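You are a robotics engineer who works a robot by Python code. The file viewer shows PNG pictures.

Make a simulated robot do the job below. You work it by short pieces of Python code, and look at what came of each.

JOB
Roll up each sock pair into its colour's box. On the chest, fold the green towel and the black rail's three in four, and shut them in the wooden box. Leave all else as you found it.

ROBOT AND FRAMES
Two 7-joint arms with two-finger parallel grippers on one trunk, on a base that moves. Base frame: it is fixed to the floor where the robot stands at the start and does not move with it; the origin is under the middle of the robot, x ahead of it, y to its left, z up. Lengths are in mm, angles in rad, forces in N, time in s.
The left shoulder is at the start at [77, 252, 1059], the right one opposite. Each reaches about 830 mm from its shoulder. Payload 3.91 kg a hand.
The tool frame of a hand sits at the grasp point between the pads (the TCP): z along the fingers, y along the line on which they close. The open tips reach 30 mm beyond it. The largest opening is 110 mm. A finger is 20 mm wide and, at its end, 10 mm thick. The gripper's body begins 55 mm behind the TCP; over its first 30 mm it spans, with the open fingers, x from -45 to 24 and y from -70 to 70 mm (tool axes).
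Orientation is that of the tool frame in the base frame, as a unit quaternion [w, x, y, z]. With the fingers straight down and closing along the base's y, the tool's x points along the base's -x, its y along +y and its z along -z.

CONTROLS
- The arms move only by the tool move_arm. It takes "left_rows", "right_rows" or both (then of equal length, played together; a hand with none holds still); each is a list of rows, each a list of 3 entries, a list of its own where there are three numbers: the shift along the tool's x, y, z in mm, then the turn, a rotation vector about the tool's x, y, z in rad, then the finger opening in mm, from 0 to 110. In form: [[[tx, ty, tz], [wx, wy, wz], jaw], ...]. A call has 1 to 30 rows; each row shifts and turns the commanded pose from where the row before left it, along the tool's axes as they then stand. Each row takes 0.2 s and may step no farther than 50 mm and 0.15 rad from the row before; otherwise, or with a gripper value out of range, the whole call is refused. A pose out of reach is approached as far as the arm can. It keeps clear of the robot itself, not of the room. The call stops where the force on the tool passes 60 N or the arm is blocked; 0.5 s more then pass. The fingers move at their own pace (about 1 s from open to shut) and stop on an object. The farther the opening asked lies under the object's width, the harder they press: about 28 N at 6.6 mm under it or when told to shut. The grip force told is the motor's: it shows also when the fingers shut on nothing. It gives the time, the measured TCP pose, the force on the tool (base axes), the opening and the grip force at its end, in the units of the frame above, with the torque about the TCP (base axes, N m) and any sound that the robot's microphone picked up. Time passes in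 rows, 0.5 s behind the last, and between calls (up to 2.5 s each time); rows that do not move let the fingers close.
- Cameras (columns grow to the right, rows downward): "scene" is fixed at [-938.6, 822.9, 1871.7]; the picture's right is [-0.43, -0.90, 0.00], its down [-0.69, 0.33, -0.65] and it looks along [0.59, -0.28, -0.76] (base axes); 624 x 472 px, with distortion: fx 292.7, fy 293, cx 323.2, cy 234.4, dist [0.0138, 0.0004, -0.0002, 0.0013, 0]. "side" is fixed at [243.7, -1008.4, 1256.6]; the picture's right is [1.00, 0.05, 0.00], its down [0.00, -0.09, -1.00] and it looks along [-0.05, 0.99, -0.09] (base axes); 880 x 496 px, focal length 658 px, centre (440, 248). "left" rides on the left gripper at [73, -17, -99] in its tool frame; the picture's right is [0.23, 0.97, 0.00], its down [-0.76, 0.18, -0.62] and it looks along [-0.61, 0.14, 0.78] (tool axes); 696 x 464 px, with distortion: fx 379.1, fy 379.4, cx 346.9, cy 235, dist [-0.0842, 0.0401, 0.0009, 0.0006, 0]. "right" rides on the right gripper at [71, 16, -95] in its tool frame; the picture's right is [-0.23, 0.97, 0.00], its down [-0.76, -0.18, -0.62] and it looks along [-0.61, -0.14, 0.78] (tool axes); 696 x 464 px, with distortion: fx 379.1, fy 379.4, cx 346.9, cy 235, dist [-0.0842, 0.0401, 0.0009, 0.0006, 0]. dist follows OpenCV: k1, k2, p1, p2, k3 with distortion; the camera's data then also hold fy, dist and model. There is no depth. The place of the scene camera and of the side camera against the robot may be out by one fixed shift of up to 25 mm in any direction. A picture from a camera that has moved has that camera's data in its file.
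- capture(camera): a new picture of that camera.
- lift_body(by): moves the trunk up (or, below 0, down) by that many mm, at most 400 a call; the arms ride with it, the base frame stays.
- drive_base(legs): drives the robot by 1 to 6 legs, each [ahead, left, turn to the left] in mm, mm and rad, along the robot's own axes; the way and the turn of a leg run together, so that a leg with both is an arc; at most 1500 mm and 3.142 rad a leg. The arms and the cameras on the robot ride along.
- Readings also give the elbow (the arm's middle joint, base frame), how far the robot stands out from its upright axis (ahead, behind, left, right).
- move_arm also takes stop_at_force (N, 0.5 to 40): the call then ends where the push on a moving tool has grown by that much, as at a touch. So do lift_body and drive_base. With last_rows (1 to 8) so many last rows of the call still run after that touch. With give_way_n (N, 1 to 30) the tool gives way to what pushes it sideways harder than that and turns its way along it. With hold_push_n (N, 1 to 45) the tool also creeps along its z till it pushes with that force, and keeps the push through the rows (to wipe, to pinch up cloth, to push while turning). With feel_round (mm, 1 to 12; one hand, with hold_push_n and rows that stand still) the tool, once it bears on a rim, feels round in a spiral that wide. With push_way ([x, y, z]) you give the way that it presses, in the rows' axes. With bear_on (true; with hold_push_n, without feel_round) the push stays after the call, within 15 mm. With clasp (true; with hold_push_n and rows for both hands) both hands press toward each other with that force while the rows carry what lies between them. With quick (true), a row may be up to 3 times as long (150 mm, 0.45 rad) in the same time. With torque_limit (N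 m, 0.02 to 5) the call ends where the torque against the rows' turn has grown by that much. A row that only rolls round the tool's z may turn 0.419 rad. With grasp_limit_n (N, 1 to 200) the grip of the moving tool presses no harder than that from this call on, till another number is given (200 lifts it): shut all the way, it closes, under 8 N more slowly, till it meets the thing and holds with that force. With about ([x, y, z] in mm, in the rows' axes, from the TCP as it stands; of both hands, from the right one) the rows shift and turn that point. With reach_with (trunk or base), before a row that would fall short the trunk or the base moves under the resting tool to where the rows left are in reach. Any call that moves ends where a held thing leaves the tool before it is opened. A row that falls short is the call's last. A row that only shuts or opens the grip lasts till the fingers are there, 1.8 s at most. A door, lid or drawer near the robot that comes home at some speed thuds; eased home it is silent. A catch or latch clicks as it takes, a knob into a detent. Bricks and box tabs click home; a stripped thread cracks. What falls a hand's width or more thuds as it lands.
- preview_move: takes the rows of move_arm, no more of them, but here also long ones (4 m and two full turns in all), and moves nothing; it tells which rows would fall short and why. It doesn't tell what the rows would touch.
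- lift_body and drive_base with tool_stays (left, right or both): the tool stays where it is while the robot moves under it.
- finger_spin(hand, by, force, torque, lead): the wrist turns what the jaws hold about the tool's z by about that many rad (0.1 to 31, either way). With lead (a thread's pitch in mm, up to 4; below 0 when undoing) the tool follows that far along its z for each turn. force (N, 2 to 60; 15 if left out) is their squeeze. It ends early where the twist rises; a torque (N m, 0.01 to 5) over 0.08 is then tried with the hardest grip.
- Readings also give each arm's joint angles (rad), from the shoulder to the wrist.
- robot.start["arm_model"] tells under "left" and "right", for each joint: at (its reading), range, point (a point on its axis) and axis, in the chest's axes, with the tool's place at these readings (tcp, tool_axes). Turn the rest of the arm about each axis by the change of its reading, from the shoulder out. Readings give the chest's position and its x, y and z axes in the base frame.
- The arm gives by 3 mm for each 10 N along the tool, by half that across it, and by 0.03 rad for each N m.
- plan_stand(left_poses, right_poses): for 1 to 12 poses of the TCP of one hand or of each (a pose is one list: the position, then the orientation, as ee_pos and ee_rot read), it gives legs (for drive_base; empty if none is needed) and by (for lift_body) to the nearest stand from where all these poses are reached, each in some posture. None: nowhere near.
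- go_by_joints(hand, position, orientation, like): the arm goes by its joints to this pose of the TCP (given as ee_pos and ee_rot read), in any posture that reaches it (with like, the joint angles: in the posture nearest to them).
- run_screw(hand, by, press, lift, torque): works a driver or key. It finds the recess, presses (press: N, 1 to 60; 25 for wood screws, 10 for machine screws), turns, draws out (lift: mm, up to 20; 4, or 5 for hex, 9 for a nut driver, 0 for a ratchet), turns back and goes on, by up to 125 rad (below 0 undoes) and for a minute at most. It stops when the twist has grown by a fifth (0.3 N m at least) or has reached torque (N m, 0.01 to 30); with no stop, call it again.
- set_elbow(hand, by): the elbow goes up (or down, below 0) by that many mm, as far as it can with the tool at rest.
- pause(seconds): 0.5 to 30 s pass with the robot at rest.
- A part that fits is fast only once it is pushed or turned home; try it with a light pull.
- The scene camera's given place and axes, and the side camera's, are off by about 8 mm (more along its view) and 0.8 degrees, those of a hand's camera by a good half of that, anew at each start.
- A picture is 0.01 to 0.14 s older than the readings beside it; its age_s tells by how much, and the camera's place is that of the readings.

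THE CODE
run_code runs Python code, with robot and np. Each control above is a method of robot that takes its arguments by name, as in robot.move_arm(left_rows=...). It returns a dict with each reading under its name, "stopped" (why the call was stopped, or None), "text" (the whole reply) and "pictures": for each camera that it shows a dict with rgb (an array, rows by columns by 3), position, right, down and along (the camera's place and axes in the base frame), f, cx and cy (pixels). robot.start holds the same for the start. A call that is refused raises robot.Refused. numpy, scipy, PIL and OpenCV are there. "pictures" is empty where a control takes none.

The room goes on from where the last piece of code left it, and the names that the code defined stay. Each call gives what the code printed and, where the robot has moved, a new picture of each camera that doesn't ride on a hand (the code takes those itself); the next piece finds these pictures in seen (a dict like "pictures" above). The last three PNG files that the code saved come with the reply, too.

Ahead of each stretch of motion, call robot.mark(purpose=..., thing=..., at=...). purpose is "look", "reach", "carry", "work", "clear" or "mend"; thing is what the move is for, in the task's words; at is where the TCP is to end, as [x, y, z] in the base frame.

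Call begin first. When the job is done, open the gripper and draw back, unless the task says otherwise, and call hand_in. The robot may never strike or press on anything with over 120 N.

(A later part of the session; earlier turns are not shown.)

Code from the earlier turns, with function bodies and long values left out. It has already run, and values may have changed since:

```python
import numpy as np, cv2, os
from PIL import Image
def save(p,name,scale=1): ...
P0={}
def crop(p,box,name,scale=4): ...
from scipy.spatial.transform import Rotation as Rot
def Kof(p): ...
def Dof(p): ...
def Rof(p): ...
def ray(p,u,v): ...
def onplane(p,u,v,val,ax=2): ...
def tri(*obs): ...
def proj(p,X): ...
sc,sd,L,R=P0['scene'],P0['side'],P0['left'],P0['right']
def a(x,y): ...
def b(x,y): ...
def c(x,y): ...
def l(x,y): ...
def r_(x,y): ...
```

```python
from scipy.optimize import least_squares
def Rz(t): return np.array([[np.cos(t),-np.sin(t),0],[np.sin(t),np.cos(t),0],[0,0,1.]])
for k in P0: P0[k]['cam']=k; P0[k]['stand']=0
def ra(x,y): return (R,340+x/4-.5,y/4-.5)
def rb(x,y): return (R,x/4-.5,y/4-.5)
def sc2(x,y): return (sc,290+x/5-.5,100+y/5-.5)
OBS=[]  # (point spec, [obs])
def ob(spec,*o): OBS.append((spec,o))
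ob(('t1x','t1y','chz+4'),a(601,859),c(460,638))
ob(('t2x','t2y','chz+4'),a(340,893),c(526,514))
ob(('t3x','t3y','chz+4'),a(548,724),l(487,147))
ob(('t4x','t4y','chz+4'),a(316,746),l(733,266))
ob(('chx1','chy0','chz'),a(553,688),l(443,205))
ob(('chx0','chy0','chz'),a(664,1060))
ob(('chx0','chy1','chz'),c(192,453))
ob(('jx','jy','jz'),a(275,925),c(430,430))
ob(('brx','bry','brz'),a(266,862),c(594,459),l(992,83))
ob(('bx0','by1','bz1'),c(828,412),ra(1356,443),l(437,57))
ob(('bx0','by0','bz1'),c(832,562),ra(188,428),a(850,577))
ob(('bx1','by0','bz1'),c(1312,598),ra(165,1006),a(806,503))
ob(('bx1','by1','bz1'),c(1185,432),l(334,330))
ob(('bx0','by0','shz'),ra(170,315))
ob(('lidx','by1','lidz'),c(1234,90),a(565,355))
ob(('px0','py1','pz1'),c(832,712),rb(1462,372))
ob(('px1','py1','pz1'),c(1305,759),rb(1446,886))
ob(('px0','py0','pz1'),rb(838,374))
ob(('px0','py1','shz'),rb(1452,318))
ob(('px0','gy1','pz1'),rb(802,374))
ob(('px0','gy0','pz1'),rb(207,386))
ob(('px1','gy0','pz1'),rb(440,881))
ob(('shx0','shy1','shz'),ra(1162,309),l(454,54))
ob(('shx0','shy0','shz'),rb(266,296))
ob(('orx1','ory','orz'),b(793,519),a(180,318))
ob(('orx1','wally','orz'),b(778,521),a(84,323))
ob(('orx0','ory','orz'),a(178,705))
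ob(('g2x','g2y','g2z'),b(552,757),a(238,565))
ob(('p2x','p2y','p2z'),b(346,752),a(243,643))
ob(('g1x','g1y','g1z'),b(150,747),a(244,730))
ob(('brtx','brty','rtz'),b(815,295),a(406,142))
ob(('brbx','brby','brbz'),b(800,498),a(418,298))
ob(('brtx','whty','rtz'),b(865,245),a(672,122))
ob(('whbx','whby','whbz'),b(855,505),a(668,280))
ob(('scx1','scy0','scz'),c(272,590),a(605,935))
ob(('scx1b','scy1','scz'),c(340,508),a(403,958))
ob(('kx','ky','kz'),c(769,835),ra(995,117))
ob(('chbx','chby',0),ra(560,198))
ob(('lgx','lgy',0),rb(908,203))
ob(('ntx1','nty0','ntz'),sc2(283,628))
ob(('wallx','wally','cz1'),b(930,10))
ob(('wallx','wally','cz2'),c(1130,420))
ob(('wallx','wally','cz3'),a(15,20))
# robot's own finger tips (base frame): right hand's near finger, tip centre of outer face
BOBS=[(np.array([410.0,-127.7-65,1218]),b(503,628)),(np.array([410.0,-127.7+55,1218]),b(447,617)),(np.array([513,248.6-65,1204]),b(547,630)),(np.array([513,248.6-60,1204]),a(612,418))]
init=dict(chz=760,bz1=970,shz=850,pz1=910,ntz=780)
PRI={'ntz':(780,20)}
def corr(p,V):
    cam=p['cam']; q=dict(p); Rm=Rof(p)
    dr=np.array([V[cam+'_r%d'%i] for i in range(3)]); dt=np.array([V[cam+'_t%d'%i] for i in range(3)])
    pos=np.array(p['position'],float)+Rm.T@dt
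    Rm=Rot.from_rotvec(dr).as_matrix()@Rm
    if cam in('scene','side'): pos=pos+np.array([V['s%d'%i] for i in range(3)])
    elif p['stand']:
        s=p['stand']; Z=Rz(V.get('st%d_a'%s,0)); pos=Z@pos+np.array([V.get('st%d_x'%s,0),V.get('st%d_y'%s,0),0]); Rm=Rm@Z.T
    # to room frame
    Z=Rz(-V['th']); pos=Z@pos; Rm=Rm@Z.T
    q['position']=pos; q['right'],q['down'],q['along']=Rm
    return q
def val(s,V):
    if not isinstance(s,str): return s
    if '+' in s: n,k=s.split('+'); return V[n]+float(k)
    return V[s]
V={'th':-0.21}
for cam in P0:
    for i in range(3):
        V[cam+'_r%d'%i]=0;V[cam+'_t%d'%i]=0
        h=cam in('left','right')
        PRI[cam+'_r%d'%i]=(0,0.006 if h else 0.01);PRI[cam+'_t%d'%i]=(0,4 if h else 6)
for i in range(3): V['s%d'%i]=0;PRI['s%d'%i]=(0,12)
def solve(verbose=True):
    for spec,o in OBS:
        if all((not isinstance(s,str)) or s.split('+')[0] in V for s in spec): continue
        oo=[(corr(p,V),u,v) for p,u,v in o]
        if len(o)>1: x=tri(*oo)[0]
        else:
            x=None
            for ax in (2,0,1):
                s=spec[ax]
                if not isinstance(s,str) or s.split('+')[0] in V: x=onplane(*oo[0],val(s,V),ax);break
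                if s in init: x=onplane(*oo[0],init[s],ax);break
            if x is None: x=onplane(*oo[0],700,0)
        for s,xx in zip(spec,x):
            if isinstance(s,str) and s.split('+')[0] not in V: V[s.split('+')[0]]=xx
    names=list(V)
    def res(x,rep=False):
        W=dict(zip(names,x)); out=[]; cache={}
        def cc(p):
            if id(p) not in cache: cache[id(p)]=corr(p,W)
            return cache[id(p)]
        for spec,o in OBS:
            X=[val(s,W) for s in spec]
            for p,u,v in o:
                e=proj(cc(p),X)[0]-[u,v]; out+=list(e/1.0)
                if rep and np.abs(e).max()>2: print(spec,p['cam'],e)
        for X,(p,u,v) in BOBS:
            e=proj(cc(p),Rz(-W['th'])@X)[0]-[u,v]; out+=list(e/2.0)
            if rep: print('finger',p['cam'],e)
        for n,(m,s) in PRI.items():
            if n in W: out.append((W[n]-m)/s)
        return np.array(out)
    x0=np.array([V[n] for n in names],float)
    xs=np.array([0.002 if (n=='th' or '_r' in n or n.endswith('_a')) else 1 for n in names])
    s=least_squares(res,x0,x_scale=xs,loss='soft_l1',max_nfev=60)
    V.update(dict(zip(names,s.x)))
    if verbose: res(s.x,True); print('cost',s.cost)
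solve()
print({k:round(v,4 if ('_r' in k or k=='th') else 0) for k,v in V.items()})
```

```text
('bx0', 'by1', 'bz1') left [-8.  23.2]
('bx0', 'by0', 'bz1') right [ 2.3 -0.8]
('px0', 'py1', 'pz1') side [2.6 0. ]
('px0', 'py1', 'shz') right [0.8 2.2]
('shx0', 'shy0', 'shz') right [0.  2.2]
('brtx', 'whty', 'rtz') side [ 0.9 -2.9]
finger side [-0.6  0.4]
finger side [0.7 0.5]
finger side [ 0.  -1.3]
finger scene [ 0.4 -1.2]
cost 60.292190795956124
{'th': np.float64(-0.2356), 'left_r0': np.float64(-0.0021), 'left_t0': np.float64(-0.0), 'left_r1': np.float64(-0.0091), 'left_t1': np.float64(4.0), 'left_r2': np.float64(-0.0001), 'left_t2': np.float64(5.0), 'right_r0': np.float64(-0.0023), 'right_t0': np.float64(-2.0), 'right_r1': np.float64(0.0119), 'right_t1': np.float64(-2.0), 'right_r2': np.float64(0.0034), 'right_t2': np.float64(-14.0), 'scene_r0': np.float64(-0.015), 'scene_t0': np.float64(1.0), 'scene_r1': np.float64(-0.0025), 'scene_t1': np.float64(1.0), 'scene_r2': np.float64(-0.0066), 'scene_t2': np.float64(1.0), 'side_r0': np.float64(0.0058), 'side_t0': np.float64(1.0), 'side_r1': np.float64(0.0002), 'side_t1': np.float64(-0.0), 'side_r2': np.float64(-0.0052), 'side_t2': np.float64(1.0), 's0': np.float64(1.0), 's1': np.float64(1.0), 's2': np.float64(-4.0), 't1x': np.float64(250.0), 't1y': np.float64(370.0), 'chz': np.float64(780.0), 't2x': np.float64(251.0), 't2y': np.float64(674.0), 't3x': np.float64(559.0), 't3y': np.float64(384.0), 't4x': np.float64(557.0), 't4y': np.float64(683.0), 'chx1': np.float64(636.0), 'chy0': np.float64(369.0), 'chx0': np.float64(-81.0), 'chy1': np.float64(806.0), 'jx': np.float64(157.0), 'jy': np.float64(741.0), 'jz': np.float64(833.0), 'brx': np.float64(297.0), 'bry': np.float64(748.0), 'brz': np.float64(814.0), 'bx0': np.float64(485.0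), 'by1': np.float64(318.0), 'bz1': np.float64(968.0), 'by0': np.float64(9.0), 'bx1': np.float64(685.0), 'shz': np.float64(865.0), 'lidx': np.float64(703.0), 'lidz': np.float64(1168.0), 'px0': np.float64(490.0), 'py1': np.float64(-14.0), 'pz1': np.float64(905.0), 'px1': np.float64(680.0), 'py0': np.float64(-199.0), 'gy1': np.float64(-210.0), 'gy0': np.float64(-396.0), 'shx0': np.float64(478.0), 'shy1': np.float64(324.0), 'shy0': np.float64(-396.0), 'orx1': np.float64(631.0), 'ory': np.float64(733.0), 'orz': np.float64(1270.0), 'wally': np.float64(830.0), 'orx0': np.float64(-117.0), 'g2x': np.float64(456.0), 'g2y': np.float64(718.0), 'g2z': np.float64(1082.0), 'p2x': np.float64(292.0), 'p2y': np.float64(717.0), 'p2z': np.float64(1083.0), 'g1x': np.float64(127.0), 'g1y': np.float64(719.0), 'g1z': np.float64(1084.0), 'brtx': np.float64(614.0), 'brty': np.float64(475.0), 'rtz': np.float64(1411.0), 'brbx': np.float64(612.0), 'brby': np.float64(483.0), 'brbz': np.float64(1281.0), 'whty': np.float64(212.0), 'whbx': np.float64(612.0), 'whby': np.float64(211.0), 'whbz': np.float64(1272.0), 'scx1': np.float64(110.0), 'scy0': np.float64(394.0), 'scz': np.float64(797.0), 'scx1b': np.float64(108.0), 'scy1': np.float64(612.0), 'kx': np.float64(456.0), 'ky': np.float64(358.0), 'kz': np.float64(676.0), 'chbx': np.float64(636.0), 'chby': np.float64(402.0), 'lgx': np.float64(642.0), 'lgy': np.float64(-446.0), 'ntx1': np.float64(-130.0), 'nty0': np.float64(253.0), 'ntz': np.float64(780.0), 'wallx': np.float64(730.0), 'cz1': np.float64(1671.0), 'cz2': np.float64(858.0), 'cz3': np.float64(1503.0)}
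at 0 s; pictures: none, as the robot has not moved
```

```python
Cs,Cd=corr(sc,V),corr(sd,V)
def on(o,valu,ax): 
    p,u,v=o; return onplane(corr(p,V),u,v,valu,ax)
print('wheel',Rz(V['th'])@on(sc2(480,915),0,2),'knee?',Rz(V['th'])@on(sc2(310,650),400,2))
for nm,o in dict(topL=b(592,510),topR=b(715,505),toe=b(552,757),toeL=b(508,728),toeL2=b(514,678),toeR=b(605,725),midL=b(555,610),midR=b(680,600)).items(): print(nm,on(o,720,1))
print('cuff R',on(b(626,722),745,1))
for nm,o in dict(brL=a(406,142),brR=a(629,127),whL=a(672,122),whR=a(888,111),orR=a(1136,90),railL=a(368,160),railR=a(1160,101)).items(): print(nm,on(o,630,0))
for nm,o in dict(orF=b(1105,478),orF2=b(1030,482),orTop=b(960,140),orFL=b(940,520)).items(): print(nm,on(o,612,0))
AM=robot.start['arm_model']
def fk_all(hand,q):
    m=AM[hand]; T=np.eye(4); pts=[];axs=[]
    for i in range(7):
        p=np.array(m['point'][i]);ax=np.array(m['axis'][i]);ax=ax/np.linalg.norm(ax)
        pts.append(T[:3,:3]@p+T[:3,3]);axs.append(T[:3,:3]@ax)
        Rm=Rot.from_rotvec(ax*(q[i]-m['at'][i])).as_matrix()
        Ti=np.eye(4);Ti[:3,:3]=Rm;Ti[:3,3]=p-Rm@p;T=T@Ti
    A=np.array(m['tool_axes']).T; u,_,vt=np.linalg.svd(A);A=u@vt
    return T[:3,:3]@np.array(m['tcp'])+T[:3,3],T[:3,:3]@A,np.array(pts),np.array(axs)
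for h in ('left','right'):
    p,Rm,pts,axs=fk_all(h,np.zeros(7)); print(h,p);print(np.round(Rm,2).tolist());print(pts);print(np.round(axs,2).tolist())
crop(P0['side'],(470,150,730,270),'a.png',6)
```

```text
wheel [-82.  -97.7   0. ] knee? [185.2  71.9 400. ]
topL [ 482.2  720.  1279.3]
topR [ 573.9  720.  1282.2]
toe [ 455.9  720.  1082. ]
toeL [ 421.1  720.  1104.7]
toeL2 [ 425.   720.  1145.3]
toeR [ 496.1  720.  1108.7]
midL [ 455.7  720.  1200.2]
midR [ 550.1  720.  1208.4]
cuff R [ 512.6  745.  1109.3]
brL [ 630.   475.9 1410.1]
brR [ 630.   247.7 1409.8]
whL [ 630.   202.6 1411.5]
whR [ 630.   -29.8 1407.4]
orR [ 630.  -307.5 1409.4]
railL [ 630.   515.9 1397. ]
railR [ 630.  -338.3 1397.6]
orF [ 612.  -310.3 1269.6]
orF2 [ 612.  -215.2 1271.3]
orTop [ 612.   -60.8 1407.9]
orFL [ 612.   -51.7 1261.1]
left [  20.2  251.9 -830. ]
[[-1.0, 0.0, 0.0], [0.0, 1.0, -0.0], [-0.0, -0.0, -1.0]]
[[  20.   182.     0. ]
 [  20.   252.     0. ]
 [  20.   252.   -99.8]
 [  50.1  252.  -332.8]
 [  20.1  251.9 -431.1]
 [  20.1  251.9 -640. ]
 [  20.1  251.9 -695. ]]
[[0.0, -1.0, 0.0], [1.0, 0.0, 0.0], [-0.0, 0.0, 1.0], [0.0, -1.0, 0.0], [-0.0, 0.0, 1.0], [0.0, -1.0, 0.0], [-0.0, 0.0, 1.0]]
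right [  20.1 -252.1 -830. ]
[[-1.0, 0.0, -0.0], [0.0, 1.0, -0.0], [0.0, -0.0, -1.0]]
[[  20.  -182.     0. ]
 [  20.  -252.     0. ]
 [  20.  -252.   -99.9]
 [  50.1 -252.  -332.8]
 [  20.  -252.  -431.1]
 [  20.  -252.  -640. ]
 [  20.1 -252.1 -695.1]]
[[0.0, -1.0, 0.0], [-1.0, 0.0, -0.0], [0.0, -0.0, -1.0], [-0.0, -1.0, 0.0], [-0.0, -0.0, -1.0], [-0.0, -1.0, 0.0], [-0.0, -0.0, -1.0]]
at 0 s; pictures: a.png
```

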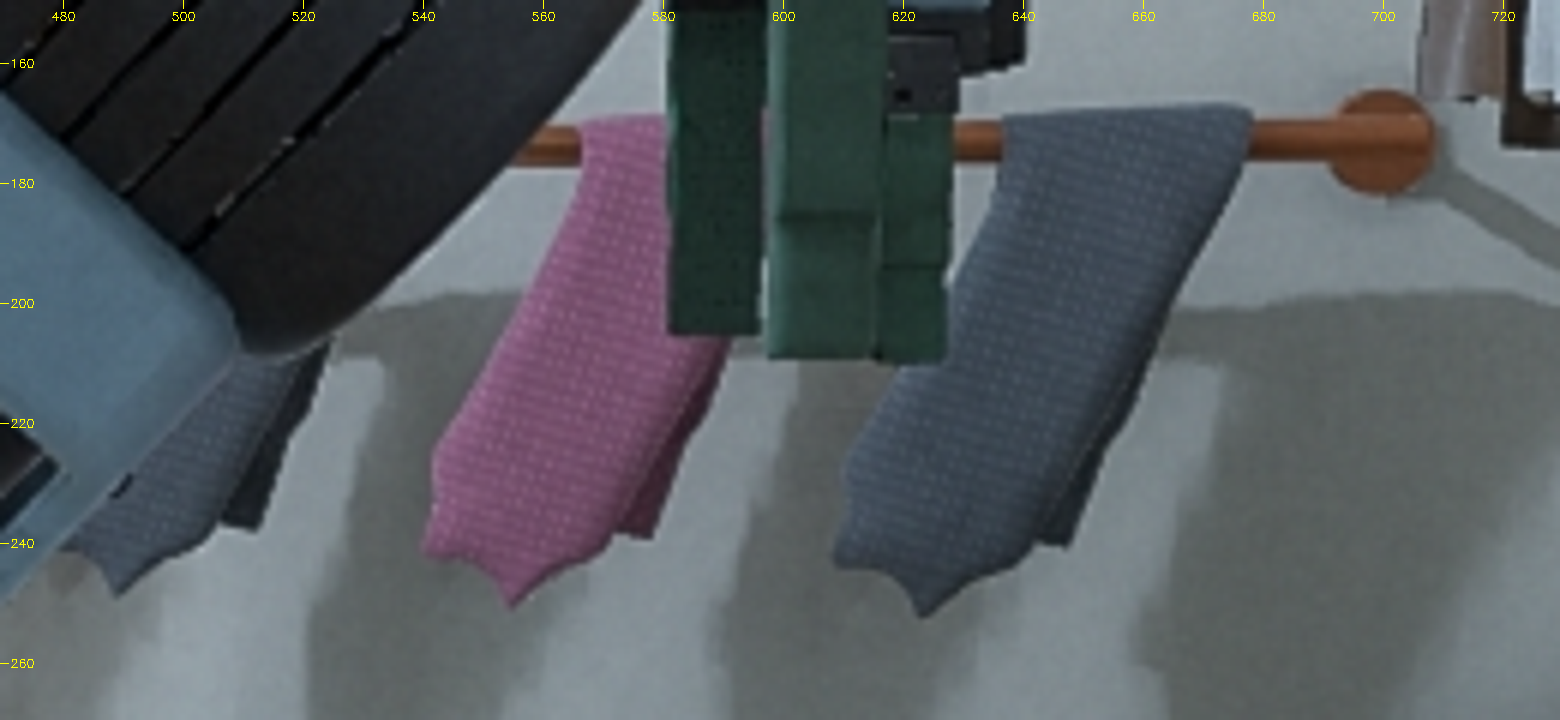

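```python
def T2(*o): return tri(*[(corr(p,V),u,v) for p,u,v in o])
print('lamp head',T2(sc2(362,805),(sd,139,212)))
print('lamp arm top',T2(sc2(362,738),(sd,142,193)))
print('shelf end',on((sd,300,168),830,1),on((sd,276,168),700,1),T2((sd,275,43),(sc,198,87)))
print('beige box',T2((sc,263,226),(sd,205,300)))
S=dict(robot.start)
ODO=np.array([0.,0.,0.])  # correction base(odometry)->true start frame: x,y,angle
def b2r(p): return Rz(-V['th'])@(Rz(ODO[2])@np.array(p,float)+[ODO[0],ODO[1],0])
def r2b(p): return Rz(-ODO[2])@(Rz(V['th'])@np.array(p,float)-[ODO[0],ODO[1],0])
def Rb2r(): return Rz(-V['th']+ODO[2])
def q2R(q): return Rot.from_quat([q[1],q[2],q[3],q[0]]).as_matrix()
def R2q(M): q=Rot.from_matrix(M).as_quat(); return [float(q[3]),float(q[0]),float(q[1]),float(q[2])]
def upd(r):
    for k,v in r.items():
        if k not in('pictures',): S[k]=v
    return r
def pose(h): return b2r(S[h+'_ee_pos']),Rb2r()@q2R(S[h+'_ee_rot'])
def chest():
    A=np.array(S['chest axes']).T; return b2r(S['chest position']),Rb2r()@A
def stand():
    x,y,t=S['robot x, y, heading']; p=b2r([x,y,0]); return p[0],p[1],t+ODO[2]-V['th']
def show(hs=('left','right')):
    print('t',S['time'],'stopped',S['stopped'],'stand',np.round(stand()[:2]),round(np.degrees(stand()[2]),1),'chest',chest()[0],'trunk',S['trunk travel left (down, up)'])
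    for h in hs:
        p,M=pose(h); print(h,p,'z',np.round(M[:,2],2).tolist(),'y',np.round(M[:,1],2).tolist(),'gap',S[h+'_finger_gap'],'grip',S[h+'_grip_force'],'F',Rb2r()@np.array(S[h+'_wrist_force']),'\n   q',np.round(S[h+'_joint angles'],2).tolist(),'elbow',b2r(S[h+'_elbow']))
show()
cp,cR=chest()
for h in('left','right'):
    p,M,pts,ax=fk_all(h,S[h+'_joint angles']); print(cp+cR@p,cp+cR@pts[3])
r=robot.preview_move(right_rows=[[[0,0,200],[0,0,1.0],50]]); print(r['text']); print(r.keys())
```

```text
lamp head (array([-639.2,  367.4, 1186. ]), array([1.1, 1.1]))
lamp arm top (array([-626.8,  367.3, 1230.9]), array([2., 2.]))
shelf end [-464.8  830.  1295.3] [-468.3  700.  1292.9] (array([-458.6,  696.2, 1624.3]), array([2., 2.]))
beige box (array([-471.3,  560.7, 1046.1]), array([142.9, 142.9]))
t 0.0 stopped None stand [ 2. -0.] 13.7 chest [  58.9   13.9 1069.5] trunk [-321.0, 193.0]
left [ 440.9  361.5 1234. ] z [0.01, -0.0, -1.0] y [-0.23, 0.97, -0.01] gap 110.0 grip 0.1 F [0. 0. 0.] 
   q [2.96, 0.54, -1.81, 1.17, -0.98, 2.01, -2.47] elbow [ 185.1  454.7 1275. ]
right [ 428.7  -28.4 1248. ] z [0.01, 0.0, -1.0] y [-0.23, 0.97, 0.0] gap 110.0 grip 0.1 F [0. 0. 0.] 
   q [2.96, 0.45, -1.53, 1.45, -0.83, 2.0, -1.95] elbow [ 367.6 -292.4 1289.1]
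[ 441.   361.  1234.2] [ 185.   453.9 1275. ]
[ 429.   -28.8 1248.4] [ 367.  -293.  1289.1]
every row is in reach
dict_keys(['stopped', 'text', 'every row is in reach', 'pictures'])
at 0 s; pictures: scene, side
```

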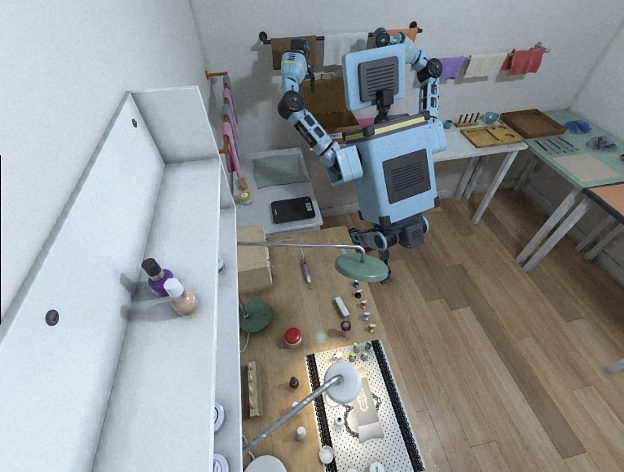

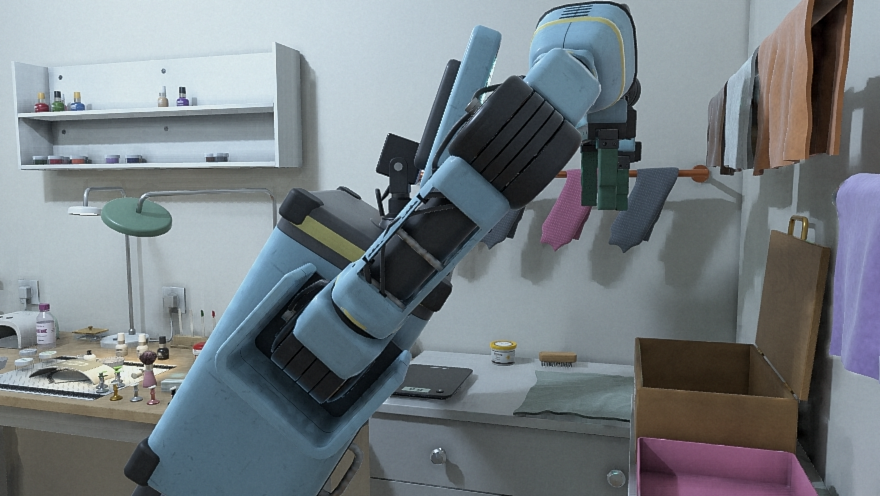

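```python
import warnings; warnings.filterwarnings('ignore')
from scipy.interpolate import PchipInterpolator
from scipy.spatial.transform import Slerp
LIM=np.array(AM['left']['range'])
def Ry(t): return np.array([[np.cos(t),0,np.sin(t)],[0,1,0],[-np.sin(t),0,np.cos(t)]])
def Rx(t): return np.array([[1,0,0],[0,np.cos(t),-np.sin(t)],[0,np.sin(t),np.cos(t)]])
R0=np.diag([-1.,1,-1]); UU=np.array([30,0,-333.]); VV=np.array([-30,0,-307.])
def nrm(v): v=np.array(v,float); return v/np.linalg.norm(v)
def fk(h,q,ch=None):
    cp,cR=ch or chest(); s=1 if h=='left' else -1
    Sh=np.array([20,252.*s,0]); A=Ry(-q[0])@Rx(s*q[1])@Rz(s*q[2]); E=Sh+A@UU; B=A@Ry(-q[3]); W=E+B@VV
    M=B@Rz(s*q[4])@Ry(-q[5])@Rz(s*q[6])@R0
    return dict(S=cp+cR@Sh,E=cp+cR@E,W=cp+cR@W,p=cp+cR@(W+190*M[:,2]),M=cR@M)
_q4=np.linspace(0.19,2.52,600); _d=np.array([np.linalg.norm(UU+Ry(-t)@VV) for t in _q4])
def wrap(x): return (x+np.pi)%(2*np.pi)-np.pi
def ik(h,p,M,ch=None,sw=None,marg=0.0):
    """swivel 0 = elbow down, + = outward"""
    cp,cR=ch or chest(); s=1 if h=='left' else -1
    W=np.array(p,float)-190*M[:,2]; Sh=cp+cR@np.array([20,252.*s,0]); d=W-Sh; D=np.linalg.norm(d)
    if D>_d[0] or D<_d[-1]: return []
    q4=np.interp(D,_d[::-1],_q4[::-1]); w=UU+Ry(-q4)@VV; a1=nrm(w); a2=nrm(UU-a1*(UU@a1)); F0=np.array([a1,a2,np.cross(a1,a2)]).T
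    b1=d/D; dn=np.array([0,0,-1.]); dn=nrm(dn-b1*(dn@b1)); out=np.cross(b1,dn)*s
    res=[]
    for t in (np.radians(np.arange(-60,181,5)) if sw is None else np.radians(np.atleast_1d(sw))):
        b2=dn*np.cos(t)+out*np.sin(t); A=cR.T@np.array([b1,b2,np.cross(b1,b2)]).T@F0.T
        y=np.arctan2(A[0,2],A[2,2]); x=np.arcsin(np.clip(-A[1,2],-1,1)); z=np.arctan2(A[1,0],A[1,1])
        Wm=(A@Ry(-q4)).T@cR.T@M@R0.T
        al=np.arctan2(Wm[1,2],Wm[0,2]); be=np.arccos(np.clip(Wm[2,2],-1,1)); ga=np.arctan2(Wm[2,1],-Wm[2,0])
        for (yy,xx,zz) in((y,x,z),(y+np.pi,np.pi-x,z+np.pi)):
            for (aa,bb,gg) in((al,be,ga),(al+np.pi,-be,ga+np.pi)):
                q=wrap(np.array([-yy,s*xx,s*zz,q4,s*aa,-bb,s*gg]))
                if np.all(q>=LIM[:,0]+marg)&np.all(q<=LIM[:,1]-marg): res.append((round(np.degrees(t)),q))
    return res
def swivel(h,q,ch=None):
    f=fk(h,q,ch); s=1 if h=='left' else -1; b1=nrm(f['W']-f['S']); dn=np.array([0,0,-1.]); dn=nrm(dn-b1*(dn@b1)); out=np.cross(b1,dn)*s
    e=f['E']-f['S']; return np.degrees(np.arctan2(e@out,e@dn))
def ori(z,y):
    z=nrm(z); y=np.array(y,float); y=nrm(y-z*(y@z)); return np.array([np.cross(y,z),y,z]).T
def orix(z,x):
    z=nrm(z); x=np.array(x,float); x=nrm(x-z*(x@z)); return np.array([x,np.cross(z,x),z]).T
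def dirv(az,el): az,el=np.radians([az,el]); return np.array([np.cos(az)*np.cos(el),np.sin(az)*np.cos(el),np.sin(el)])
BOX=dict(chest=[-81,636,369,806,0,780],knobs=[60,490,340,400,300,700],scale=[-60,112,392,614,780,800],jar=[120,195,704,778,780,835],brush=[243,352,728,768,780,816],
 wallY=[-2000,900,830,1000,0,2500],wallX=[730,900,-2000,1000,0,2500],shelf=[478,730,-396,324,840,865],
 wbF=[485,497,9,318,865,968],wbB=[673,685,9,318,865,968],wbL=[485,685,306,318,865,968],wbR=[485,685,9,21,865,968],lid=[685,720,9,318,968,1210],
 sb=[490,680,-396,-14,865,905],orail=[-125,640,724,742,1260,1280],brail=[620,640,-340,517,1388,1410],btow=[610,650,-310,480,1262,1412],ntab=[-1800,-130,253,830,0,790],lamp=[-720,-550,280,760,1130,1240],wshelf=[-1300,-460,696,830,1290,1625],wtab=[230,730,-1600,-410,0,790])
def spheres(h,q,ch=None,gap=60,arm=True,f=None):
    f=f or fk(h,q,ch); p,M=f['p'],f['M']; out=[]
    if arm:
        for t in np.linspace(0,1,6): out.append(('upper',f['S']+(f['E']-f['S'])*t,62))
        for t in np.linspace(0.2,1,6): out.append(('fore',f['E']+(f['W']-f['E'])*t,55))
    out.append(('wrist',p-M[:,2]*190,58)); out.append(('wrist2',p-M[:,2]*135,48))
    for y in(-55,-25,0,25,55):
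        for x in(-30,10): out.append(('body',p+M@[x,y,-70],16))
    out.append(('cam',p+M@[72,-17 if h=='left' else 16,-108],30))
    for sg in(-1,1):
        for z in(-40,-10,22): out.append(('finger',p+M@[0,sg*(gap/2+6),z],9))
    return out
def clear(h,q,ch=None,gap=60,skip=(),skipb=(),f=None,arm=True):
    sp=[s for s in spheres(h,q,ch,gap,arm,f) if s[0] not in skip]; C=np.array([s[1] for s in sp]); rr=np.array([s[2] for s in sp]); best=(1e9,)
    for n,bx in BOX.items():
        if n in skipb: continue
        lo=np.array(bx[0::2]);hi=np.array(bx[1::2]); d=np.linalg.norm(np.maximum(0,np.maximum(lo-C,C-hi)),axis=1)-rr; i=d.argmin()
        if d[i]<best[0]: best=(round(d[i]),sp[i][0],n)
    return best
def chat(x,y,hd,z=1069.5,bow=32.5,fw=58):
    Z=Rz(np.radians(hd)); return (np.array([x,y,z])+Z@[fw,0,0],Z@Ry(np.radians(bow)))
def table(h,p,M,ch=None,step=15,**k):
    for t,q in ik(h,p,M,ch,sw=np.arange(-30,181,step)): print('  sw',t,np.round(q,2).tolist(),'E',np.round(fk(h,q,ch)['E']).tolist(),clear(h,q,ch,**k))
for h in('left','right'):
    q=S[h+'_joint angles']; print(fk(h,q)['p'],pose(h)[0],swivel(h,q))
ch=chat(60,0,90)
for h,x in(('left',-33),('right',297)):
  for sg in(1,-1):
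    print(h,sg); table(h,[x,705,1095],orix(dirv(90,55),[sg,0,0]),ch,step=30)
r=robot.plan_stand(left_poses=[list(r2b([-33,705,1095]))+R2q(Rb2r().T@orix(dirv(90,55),[1,0,0]))]); print(r['text'])
```

```text
[ 440.9  361.2 1234.2] [ 440.9  361.5 1234. ] 102.07936843821571
[ 429.   -29.  1248.4] [ 428.7  -28.4 1248. ] 102.92390415172133
left 1
  sw 0 [1.31, -0.2, -0.22, 1.23, -2.83, -0.58, -2.08] E [-118.0, 317.0, 840.0] (-11, 'upper', 'ntab')
  sw 0 [1.31, -0.2, -0.22, 1.23, 0.31, 0.58, 1.06] E [-118.0, 317.0, 840.0] (-11, 'upper', 'ntab')
  sw 30 [1.43, 0.06, -0.65, 1.23, -2.1, -0.78, -2.47] E [-193.0, 344.0, 861.0] (9, 'upper', 'ntab')
  sw 30 [1.43, 0.06, -0.65, 1.23, 1.04, 0.78, 0.67] E [-193.0, 344.0, 861.0] (9, 'upper', 'ntab')
  sw 60 [1.66, 0.24, -1.12, 1.23, -1.61, -1.07, -2.58] E [-245.0, 373.0, 918.0] (66, 'upper', 'ntab')
  sw 60 [1.66, 0.24, -1.12, 1.23, 1.53, 1.07, 0.56] E [-245.0, 373.0, 918.0] (66, 'upper', 'ntab')
  sw 90 [1.95, 0.3, -1.64, 1.23, -1.21, -1.38, -2.52] E [-261.0, 396.0, 996.0] (74, 'finger', 'wallY')
  sw 90 [1.95, 0.3, -1.64, 1.23, 1.93, 1.38, 0.62] E [-261.0, 396.0, 996.0] (74, 'finger', 'wallY')
  sw 120 [2.23, 0.21, -2.15, 1.23, -0.79, -1.64, -2.36] E [-235.0, 406.0, 1074.0] (74, 'finger', 'wallY')
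  sw 120 [2.23, 0.21, -2.15, 1.23, 2.35, 1.64, 0.79] E [-235.0, 406.0, 1074.0] (74, 'finger', 'wallY')
left -1
  sw 0 [1.31, -0.2, -0.22, 1.23, -2.83, -0.58, 1.06] E [-118.0, 317.0, 840.0] (-11, 'upper', 'ntab')
  sw 0 [1.31, -0.2, -0.22, 1.23, 0.31, 0.58, -2.08] E [-118.0, 317.0, 840.0] (-11, 'upper', 'ntab')
  sw 30 [1.43, 0.06, -0.65, 1.23, -2.1, -0.78, 0.67] E [-193.0, 344.0, 861.0] (9, 'upper', 'ntab')
  sw 30 [1.43, 0.06, -0.65, 1.23, 1.04, 0.78, -2.47] E [-193.0, 344.0, 861.0] (9, 'upper', 'ntab')
  sw 60 [1.66, 0.24, -1.12, 1.23, -1.61, -1.07, 0.56] E [-245.0, 373.0, 918.0] (66, 'upper', 'ntab')
  sw 60 [1.66, 0.24, -1.12, 1.23, 1.53, 1.07, -2.58] E [-245.0, 373.0, 918.0] (66, 'upper', 'ntab')
  sw 90 [1.95, 0.3, -1.64, 1.23, -1.21, -1.38, 0.62] E [-261.0, 396.0, 996.0] (74, 'finger', 'wallY')
  sw 90 [1.95, 0.3, -1.64, 1.23, 1.93, 1.38, -2.52] E [-261.0, 396.0, 996.0] (74, 'finger', 'wallY')
  sw 120 [2.23, 0.21, -2.15, 1.23, -0.79, -1.64, 0.79] E [-235.0, 406.0, 1074.0] (74, 'finger', 'wallY')
  sw 120 [2.23, 0.21, -2.15, 1.23, 2.35, 1.64, -2.36] E [-235.0, 406.0, 1074.0] (74, 'finger', 'wallY')
right 1
  sw -30 [1.32, -0.33, 0.41, 1.36, 2.26, -0.62, 2.12] E [216.0, 314.0, 845.0] (24, 'upper', 'chest')
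  sw -30 [1.32, -0.33, 0.41, 1.36, -0.89, 0.62, -1.02] E [216.0, 314.0, 845.0] (24, 'upper', 'chest')
  sw 0 [1.26, -0.02, -0.02, 1.36, 0.04, 0.47, -1.63] E [305.0, 311.0, 822.0] (10, 'upper', 'chest')
  sw 30 [1.34, 0.29, -0.45, 1.36, -2.21, -0.64, 0.94] E [394.0, 319.0, 845.0] (20, 'upper', 'chest')
  sw 30 [1.34, 0.29, -0.45, 1.36, 0.93, 0.64, -2.2] E [394.0, 319.0, 845.0] (20, 'upper', 'chest')
  sw 60 [1.56, 0.53, -0.96, 1.36, -1.69, -0.95, 0.76] E [459.0, 335.0, 909.0] (-31, 'upper', 'wbF')
  sw 60 [1.56, 0.53, -0.96, 1.36, 1.46, 0.95, -2.38] E [459.0, 335.0, 909.0] (-31, 'upper', 'wbF')
  sw 90 [1.92, 0.62, -1.58, 1.36, -1.3, -1.29, 0.79] E [482.0, 356.0, 996.0] (-15, 'upper', 'wbL')
  sw 90 [1.92, 0.62, -1.58, 1.36, 1.84, 1.29, -2.35] E [482.0, 356.0, 996.0] (-15, 'upper', 'wbL')
  sw 120 [2.27, 0.52, -2.19, 1.36, -0.92, -1.6, 0.95] E [458.0, 375.0, 1082.0] (61, 'upper', 'wbF')
  sw 120 [2.27, 0.52, -2.19, 1.36, 2.22, 1.6, -2.2] E [458.0, 375.0, 1082.0] (61, 'upper', 'wbF')
right -1
  sw -30 [1.32, -0.33, 0.41, 1.36, 2.26, -0.62, -1.02] E [216.0, 314.0, 845.0] (24, 'upper', 'chest')
  sw -30 [1.32, -0.33, 0.41, 1.36, -0.89, 0.62, 2.12] E [216.0, 314.0, 845.0] (24, 'upper', 'chest')
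  sw 0 [1.26, -0.02, -0.02, 1.36, 0.04, 0.47, 1.51] E [305.0, 311.0, 822.0] (10, 'upper', 'chest')
  sw 30 [1.34, 0.29, -0.45, 1.36, -2.21, -0.64, -2.2] E [394.0, 319.0, 845.0] (20, 'upper', 'chest')
  sw 30 [1.34, 0.29, -0.45, 1.36, 0.93, 0.64, 0.94] E [394.0, 319.0, 845.0] (20, 'upper', 'chest')
  sw 60 [1.56, 0.53, -0.96, 1.36, -1.69, -0.95, -2.38] E [459.0, 335.0, 909.0] (-31, 'upper', 'wbF')
  sw 60 [1.56, 0.53, -0.96, 1.36, 1.46, 0.95, 0.76] E [459.0, 335.0, 909.0] (-31, 'upper', 'wbF')
  sw 90 [1.92, 0.62, -1.58, 1.36, -1.3, -1.29, -2.35] E [482.0, 356.0, 996.0] (-15, 'upper', 'wbL')
  sw 90 [1.92, 0.62, -1.58, 1.36, 1.84, 1.29, 0.79] E [482.0, 356.0, 996.0] (-15, 'upper', 'wbL')
  sw 120 [2.27, 0.52, -2.19, 1.36, -0.92, -1.6, -2.2] E [458.0, 375.0, 1082.0] (61, 'upper', 'wbF')
  sw 120 [2.27, 0.52, -2.19, 1.36, 2.22, 1.6, 0.95] E [458.0, 375.0, 1082.0] (61, 'upper', 'wbF')
legs: []
by: 0.0
at 0 s; pictures: scene, side
```

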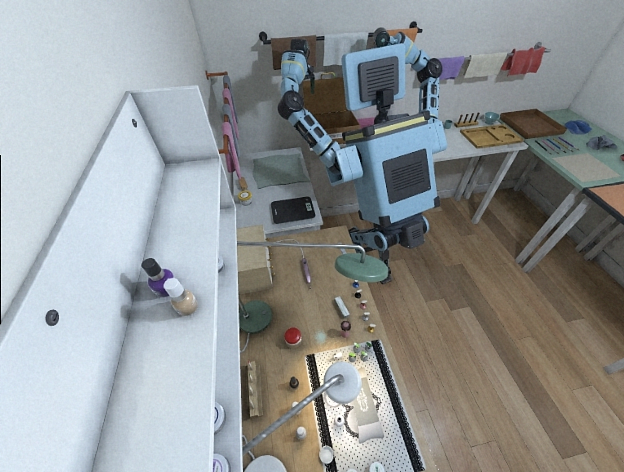

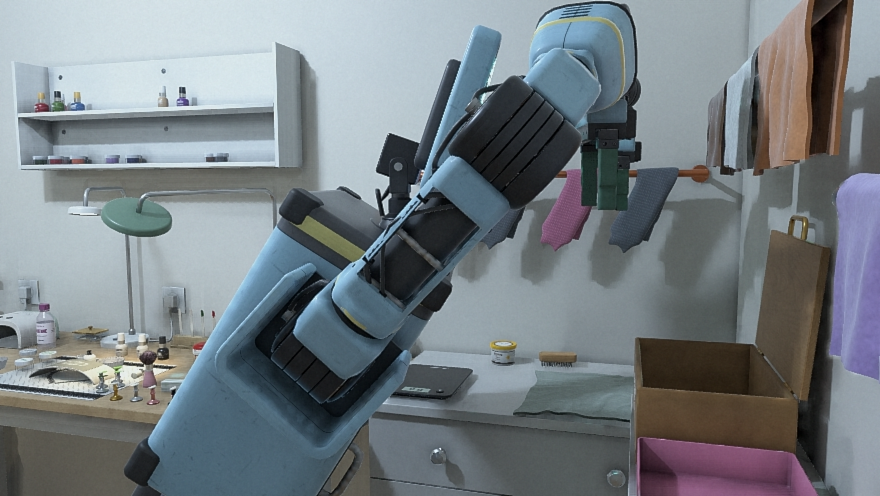

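```python
def leg_to(x,y,hd):
    sx,sy,st=stand(); th=wrap(np.radians(hd)-st); d=(Rz(-st)@[x-sx,y-sy,0])[:2]
    if abs(th)>1e-3:
        A=np.array([[np.sin(th)/th,-(1-np.cos(th))/th],[(1-np.cos(th))/th,np.sin(th)/th]]); d=np.linalg.solve(A,d)
    return [float(d[0]),float(d[1]),float(th)]
def mark(purpose,thing,at): robot.mark(purpose=purpose,thing=thing,at=[float(v) for v in r2b(at)])
STAND=0; PICS=[]
def cap(cam):
    p=robot.capture(camera=cam)['pictures'][cam]; p['cam']=cam; p['stand']=STAND; p['S']=dict(S); p['id']=len(PICS); PICS.append(p); return p
mark('reach','pink socks',[297,705,1095])
lg=leg_to(70,20,90); print(lg)
r=upd(robot.drive_base(legs=[lg])); STAND=1; show()
A1=cap('right'); A2=cap('left')
r=upd(robot.lift_body(by=170,tool_stays='both')); print(r['text']); show()
A3=cap('right'); A4=cap('left')
save(A3,'r.png',2);save(A4,'l.png',2)
```

```text
[62.27105605702845, -44.008658454407815, 1.3322295154318207]
t 3.7 stopped None stand [65. 17.] 91.8 chest [  65.2   79.6 1069.2] trunk [-321.0, 193.0]
left [-197.5  524.1 1234. ] z [0.01, 0.01, -1.0] y [-1.0, -0.02, -0.01] gap 110.0 grip 0.0 F [ 0.1 -0.1 -0.2] 
   q [2.96, 0.54, -1.81, 1.17, -0.98, 2.01, -2.47] elbow [-339.7  292.9 1275. ]
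right [ 181.7  433.1 1247.9] z [-0.0, 0.01, -1.0] y [-1.0, -0.03, 0.0] gap 110.0 grip 0.0 F [ 0.   0.  -0.3] 
   q [2.96, 0.45, -1.53, 1.45, -0.83, 2.0, -1.95] elbow [ 428.1  319.6 1289.1]
time: 6.9
left_ee_pos: [-68.9, 556.4, 1232.9]
left_ee_rot: [0.005, -0.629, 0.777, 0.001]
left_wrist_force: [0.1, 0.0, -0.2]
left_ft_torque: [0.01, 0.02, 0.0]
left_finger_gap: 110.0
left_grip_force: 0.1
left_joint angles: [2.431, 0.634, -1.998, 1.435, -1.079, 1.607, -2.443]
left_elbow: [-294.9, 344.9, 1394.1]
right_ee_pos: [277.8, 379.9, 1246.2]
right_ee_rot: [0.001, -0.631, 0.775, 0.004]
right_wrist_force: [0.1, -0.2, 0.4]
right_ft_torque: [0.03, 0.03, 0.0]
right_finger_gap: 110.0
right_grip_force: 0.0
right_joint angles: [2.436, 0.55, -1.775, 1.772, -1.023, 1.602, -1.967]
right_elbow: [517.0, 184.0, 1410.2]
trunk travel left (down, up): [-491.0, 23.0]
robot x, y, heading: [67.2, 1.2, 1.366]
stands out: [560.0, 280.0, 510.0, 470.0]
chest position: [71.0, 7.8, 1241.2]
chest axes: [[0.1973, 0.9536, -0.2274], [-0.9793, 0.2026, 0.0], [0.0461, 0.2227, 0.9738]]
t 6.9 stopped None stand [65. 17.] 91.8 chest [  67.2   24.2 1241.2] trunk [-491.0, 23.0]
left [-196.9  525.  1232.9] z [0.0, 0.01, -1.0] y [-1.0, -0.03, -0.0] gap 110.0 grip 0.1 F [ 0.1  0.  -0.2] 
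   q [2.43, 0.63, -2.0, 1.44, -1.08, 1.61, -2.44] elbow [-367.3  266.5 1394.1]
right [ 181.5  434.2 1246.2] z [-0.01, 0.01, -1.0] y [-1.0, -0.03, 0.0] gap 110.0 grip 0.0 F [ 0.1 -0.2  0.4] 
   q [2.44, 0.55, -1.78, 1.77, -1.02, 1.6, -1.97] elbow [ 459.8  299.6 1410.2]
at 7 s; pictures: scene, side, r.png, l.png
```

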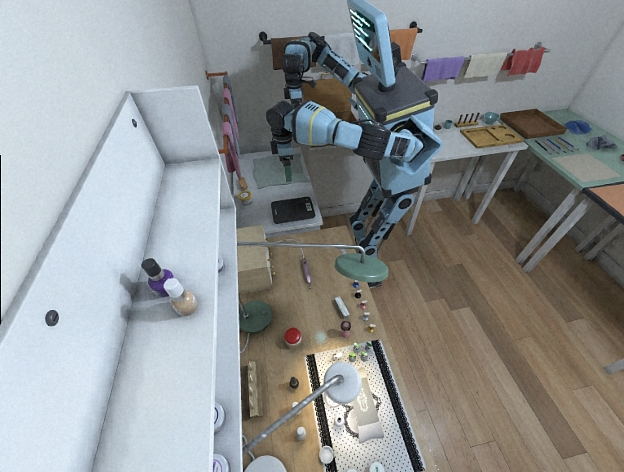

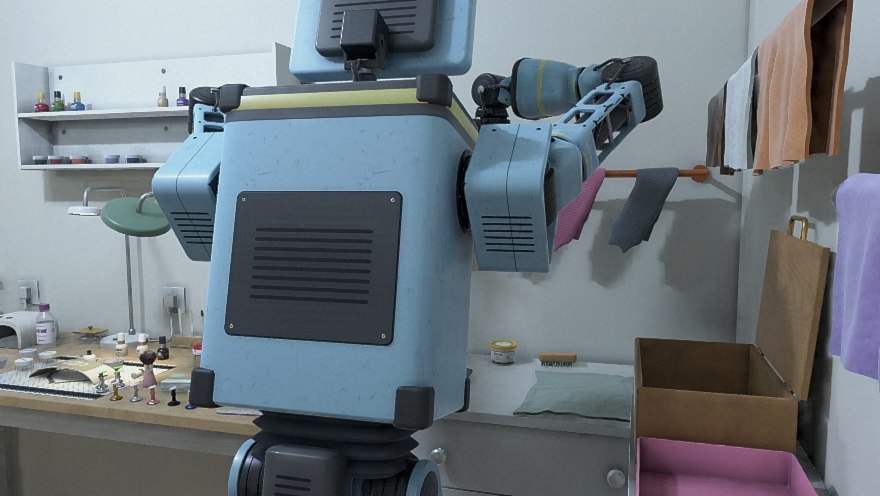

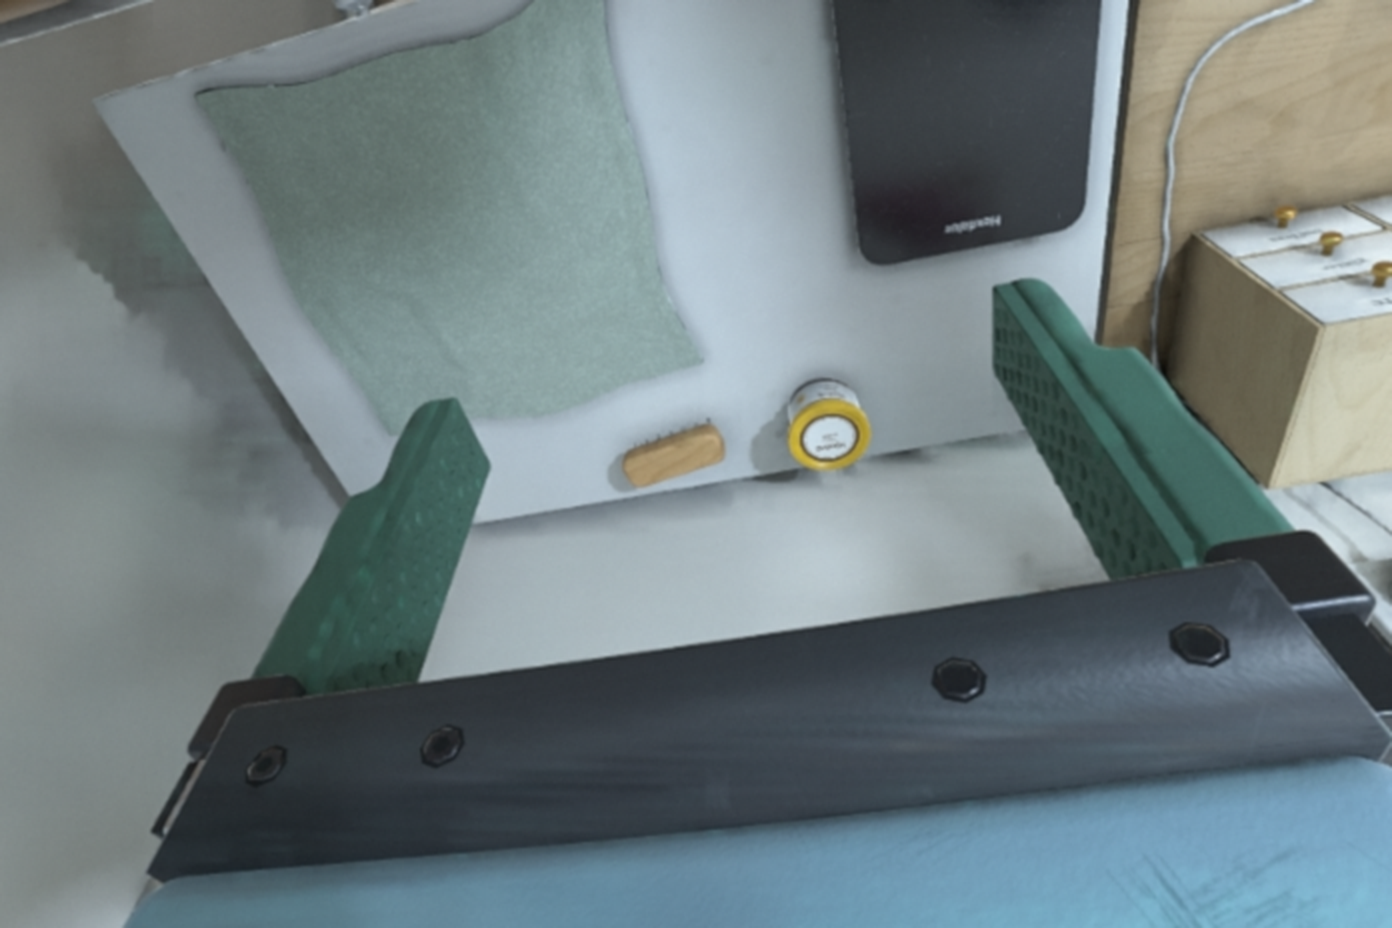

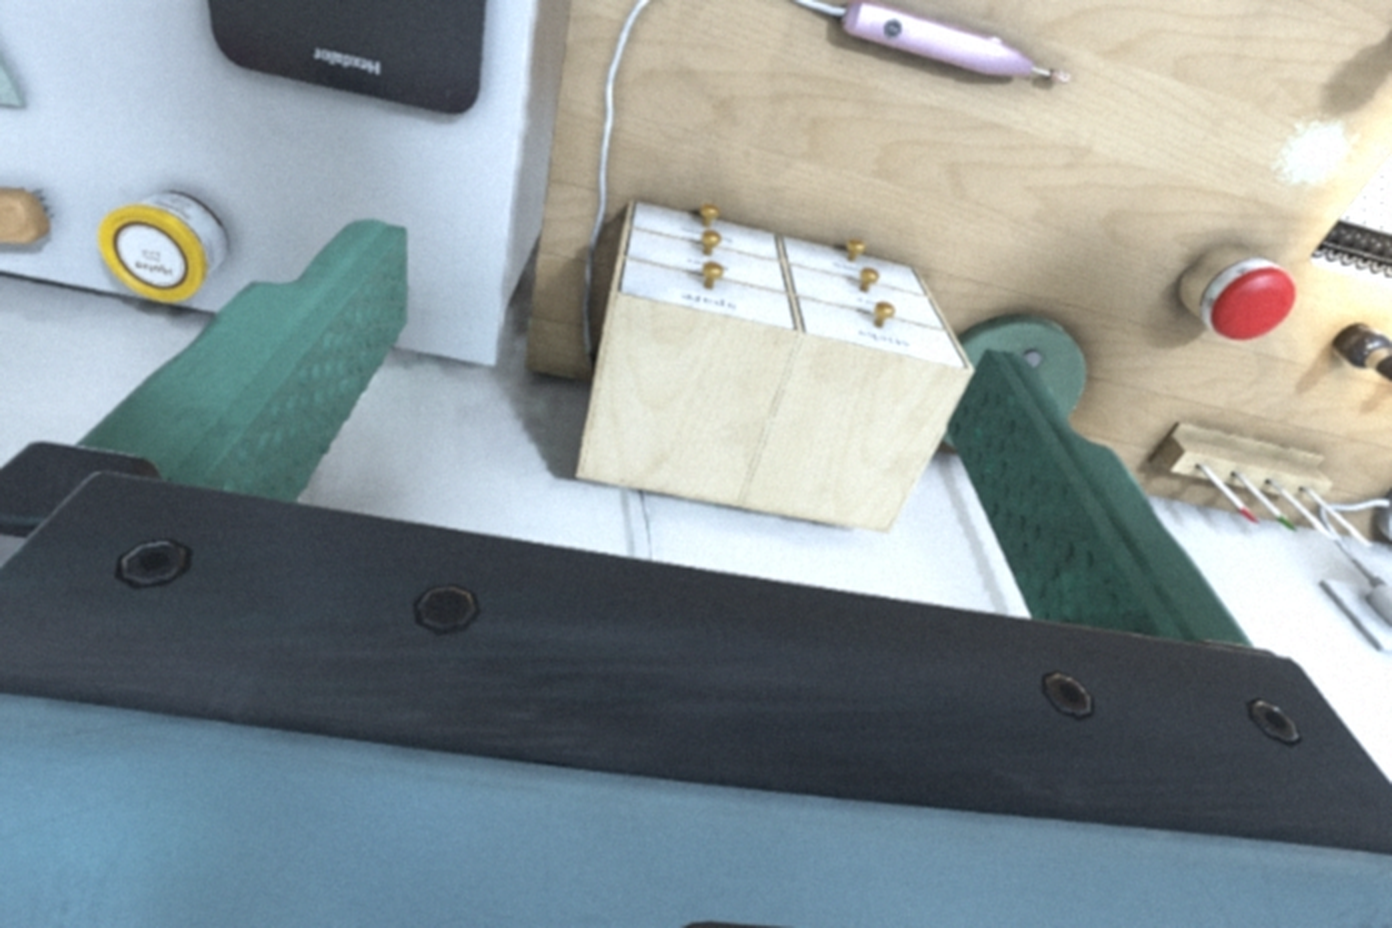

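```python
def px(p,s=2): return lambda x,y:(p,(x+.5)/s-.5,(y+.5)/s-.5)
def addstand(s,sig=(10,10,0.015)):
    prev=s-1
    for k,sg in zip('xya',sig):
        v=V.get('st%d_%s'%(prev,k),0); V['st%d_%s'%(s,k)]=v; PRI['st%d_%s'%(s,k)]=(v,sg)
def setodo(s): ODO[:]=[V['st%d_%s'%(s,k)] for k in 'xya']
addstand(1)
# drop one bad tie point
OBS[:]=[(sp,tuple(o for o in oo if not(sp==('bx0','by1','bz1') and o[0] is L))) for sp,oo in OBS]
f=px(A3); g=px(A4)
ob(('t3x','t3y','chz+4'),f(196,94))
ob(('t2x','t2y','chz+4'),f(704,363),g(25,106))
ob(('chx1','chy0','chz'),f(94,101))
ob(('jx','jy','jz'),f(830,437),g(151,255))
ob(('brx','bry','brz'),f(675,460))
ob(('chx0','chy1','chz'),g(495,365))
ob(('hx','hy','scz'),f(973,225),g(348,62))
ob(('dx1','dy0','dz1'),f(1322,325),g(617,291))
ob(('dx1','dy1','dz1'),f(1269,488),g(577,477))
ob(('dx1','dy0','dz0'),f(1198,233),g(633,202))
ob(('dkx','dky','dkz'),f(1383,270),g(712,271))
ob(('dkx','dky','dkz2'),f(1330,240),g(710,240))
ob(('dkx','dky','dkz3'),f(1285,214),g(709,213))
def toolob(p,h,xyz,o):
    X=np.array(p['S'][h+'_ee_pos'])+q2R(p['S'][h+'_ee_rot'])@np.array(xyz,float); TOBS.append((X,o))
TOBS=[]
for p,h,pts in((A3,'right',[((10,55,30),f(993,287)),((-10,55,30),f(993,368)),((10,-55,30),f(458,399)),((-10,-55,30),f(490,466))]),(A4,'left',[((10,-55,30),g(406,228)),((-10,-55,30),g(407,320)),((10,55,30),g(987,350)),((-10,55,30),g(944,440))])):
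    for xyz,o in pts:
        X=np.array(p['S'][h+'_ee_pos'])+q2R(p['S'][h+'_ee_rot'])@np.array(xyz,float)
        print(h,xyz,proj(p,X)[0],np.array(o[1:]))
solve(); setodo(1)
def pv(*ks): print({k:round(float(v),4 if ('_r' in k or k=='th' or k.endswith('_a')) else 1) for k,v in V.items() if not ks or any(k.startswith(x) for x in ks)})
pv(); show()
```

```text
right (10, 55, 30) [496.3 122.1] [496.2 143.2]
right (-10, 55, 30) [496.1 171.3] [496.2 183.8]
right (10, -55, 30) [205.6 183.6] [228.8 199.2]
right (-10, -55, 30) [226.7 223.6] [244.8 232.8]
left (10, -55, 30) [204.4 129.5] [202.8 113.8]
left (-10, -55, 30) [204.1 176.6] [203.2 159.8]
left (10, 55, 30) [485.6 188.8] [493.2 174.8]
left (-10, 55, 30) [465.2 227.4] [471.8 219.8]
('bx0', 'by0', 'bz1') right [2.9 0. ]
('px0', 'py1', 'pz1') side [2.1 0.1]
('shx0', 'shy1', 'shz') right [ 0.2 -3.6]
('brtx', 'whty', 'rtz') side [ 0.9 -3.4]
finger side [-1.1 -0. ]
finger side [0.4 0.4]
finger side [ 0.4 -1. ]
finger scene [ 0.4 -1.1]
cost 34.4980572694582
{'th': -0.2345, 'left_r0': -0.0029, 'left_t0': 1.3, 'left_r1': -0.0089, 'left_t1': 1.9, 'left_r2': -0.0045, 'left_t2': 1.0, 'right_r0': -0.003, 'right_t0': -6.5, 'right_r1': 0.0081, 'right_t1': -1.4, 'right_r2': 0.0, 'right_t2': -14.0, 'scene_r0': -0.0155, 'scene_t0': 1.9, 'scene_r1': -0.0036, 'scene_t1': 0.3, 'scene_r2': -0.0074, 'scene_t2': -0.2, 'side_r0': 0.0031, 'side_t0': 2.2, 'side_r1': 0.0028, 'side_t1': 1.1, 'side_r2': -0.0052, 'side_t2': 2.5, 's0': 3.5, 's1': 3.3, 's2': -6.0, 't1x': 249.6, 't1y': 369.0, 'chz': 783.2, 't2x': 250.9, 't2y': 675.3, 't3x': 554.2, 't3y': 382.3, 't4x': 552.8, 't4y': 682.1, 'chx1': 630.9, 'chy0': 368.2, 'chx0': -82.8, 'chy1': 810.6, 'jx': 156.1, 'jy': 741.6, 'jz': 835.5, 'brx': 294.1, 'bry': 749.8, 'brz': 816.8, 'bx0': 485.3, 'by1': 315.2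, 'bz1': 969.3, 'by0': 6.6, 'bx1': 683.0, 'shz': 862.4, 'lidx': 701.0, 'lidz': 1168.9, 'px0': 489.4, 'py1': -16.9, 'pz1': 907.4, 'px1': 678.1, 'py0': -200.1, 'gy1': -211.0, 'gy0': -395.4, 'shx0': 476.0, 'shy1': 323.6, 'shy0': -397.5, 'orx1': 629.3, 'ory': 732.2, 'orz': 1271.7, 'wally': 828.1, 'orx0': -117.5, 'g2x': 454.8, 'g2y': 717.3, 'g2z': 1084.0, 'p2x': 291.2, 'p2y': 716.2, 'p2z': 1084.6, 'g1x': 126.4, 'g1y': 718.5, 'g1z': 1085.7, 'brtx': 613.2, 'brty': 474.2, 'rtz': 1411.1, 'brbx': 610.8, 'brby': 482.0, 'brbz': 1281.7, 'whty': 211.2, 'whbx': 611.7, 'whby': 210.1, 'whbz': 1272.0, 'scx1': 110.3, 'scy0': 393.2, 'scz': 800.2, 'scx1b': 108.3, 'scy1': 611.4, 'kx': 455.5, 'ky': 355.1, 'kz': 680.2, 'chbx': 636.5, 'chby': 404.6, 'lgx': 640.1, 'lgy': -443.6, 'ntx1': -128.8, 'nty0': 253.5, 'ntz': 780.0, 'wallx': 727.8, 'cz1': 1671.2, 'cz2': 860.6, 'cz3': 1504.2, 'st1_x': 6.7, 'st1_y': -3.2, 'st1_a': -0.0144, 'hx': 27.1, 'hy': 593.5, 'dx1': -169.1, 'dy0': 655.7, 'dz1': 917.2, 'dy1': 800.8, 'dz0': 760.1, 'dkx': -225.8, 'dky': 644.9, 'dkz': 881.9, 'dkz2': 829.0, 'dkz3': 775.8}
t 6.9 stopped None stand [73. 14.] 90.9 chest [  74.8   21.6 1241.2] trunk [-491.0, 23.0]
left [-181.5  526.4 1232.9] z [0.0, 0.01, -1.0] y [-1.0, -0.01, -0.0] gap 110.0 grip 0.1 F [ 0.1  0.  -0.2] 
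   q [2.43, 0.63, -2.0, 1.44, -1.08, 1.61, -2.44] elbow [-355.8  270.7 1394.1]
right [ 195.4  429.9 1246.2] z [-0.01, 0.01, -1.0] y [-1.0, -0.02, 0.0] gap 110.0 grip 0.0 F [ 0.1 -0.2  0.4] 
   q [2.44, 0.55, -1.78, 1.77, -1.02, 1.6, -1.97] elbow [ 471.6  290.9 1410.2]
at 7 s; pictures: none, as the robot has not moved
```

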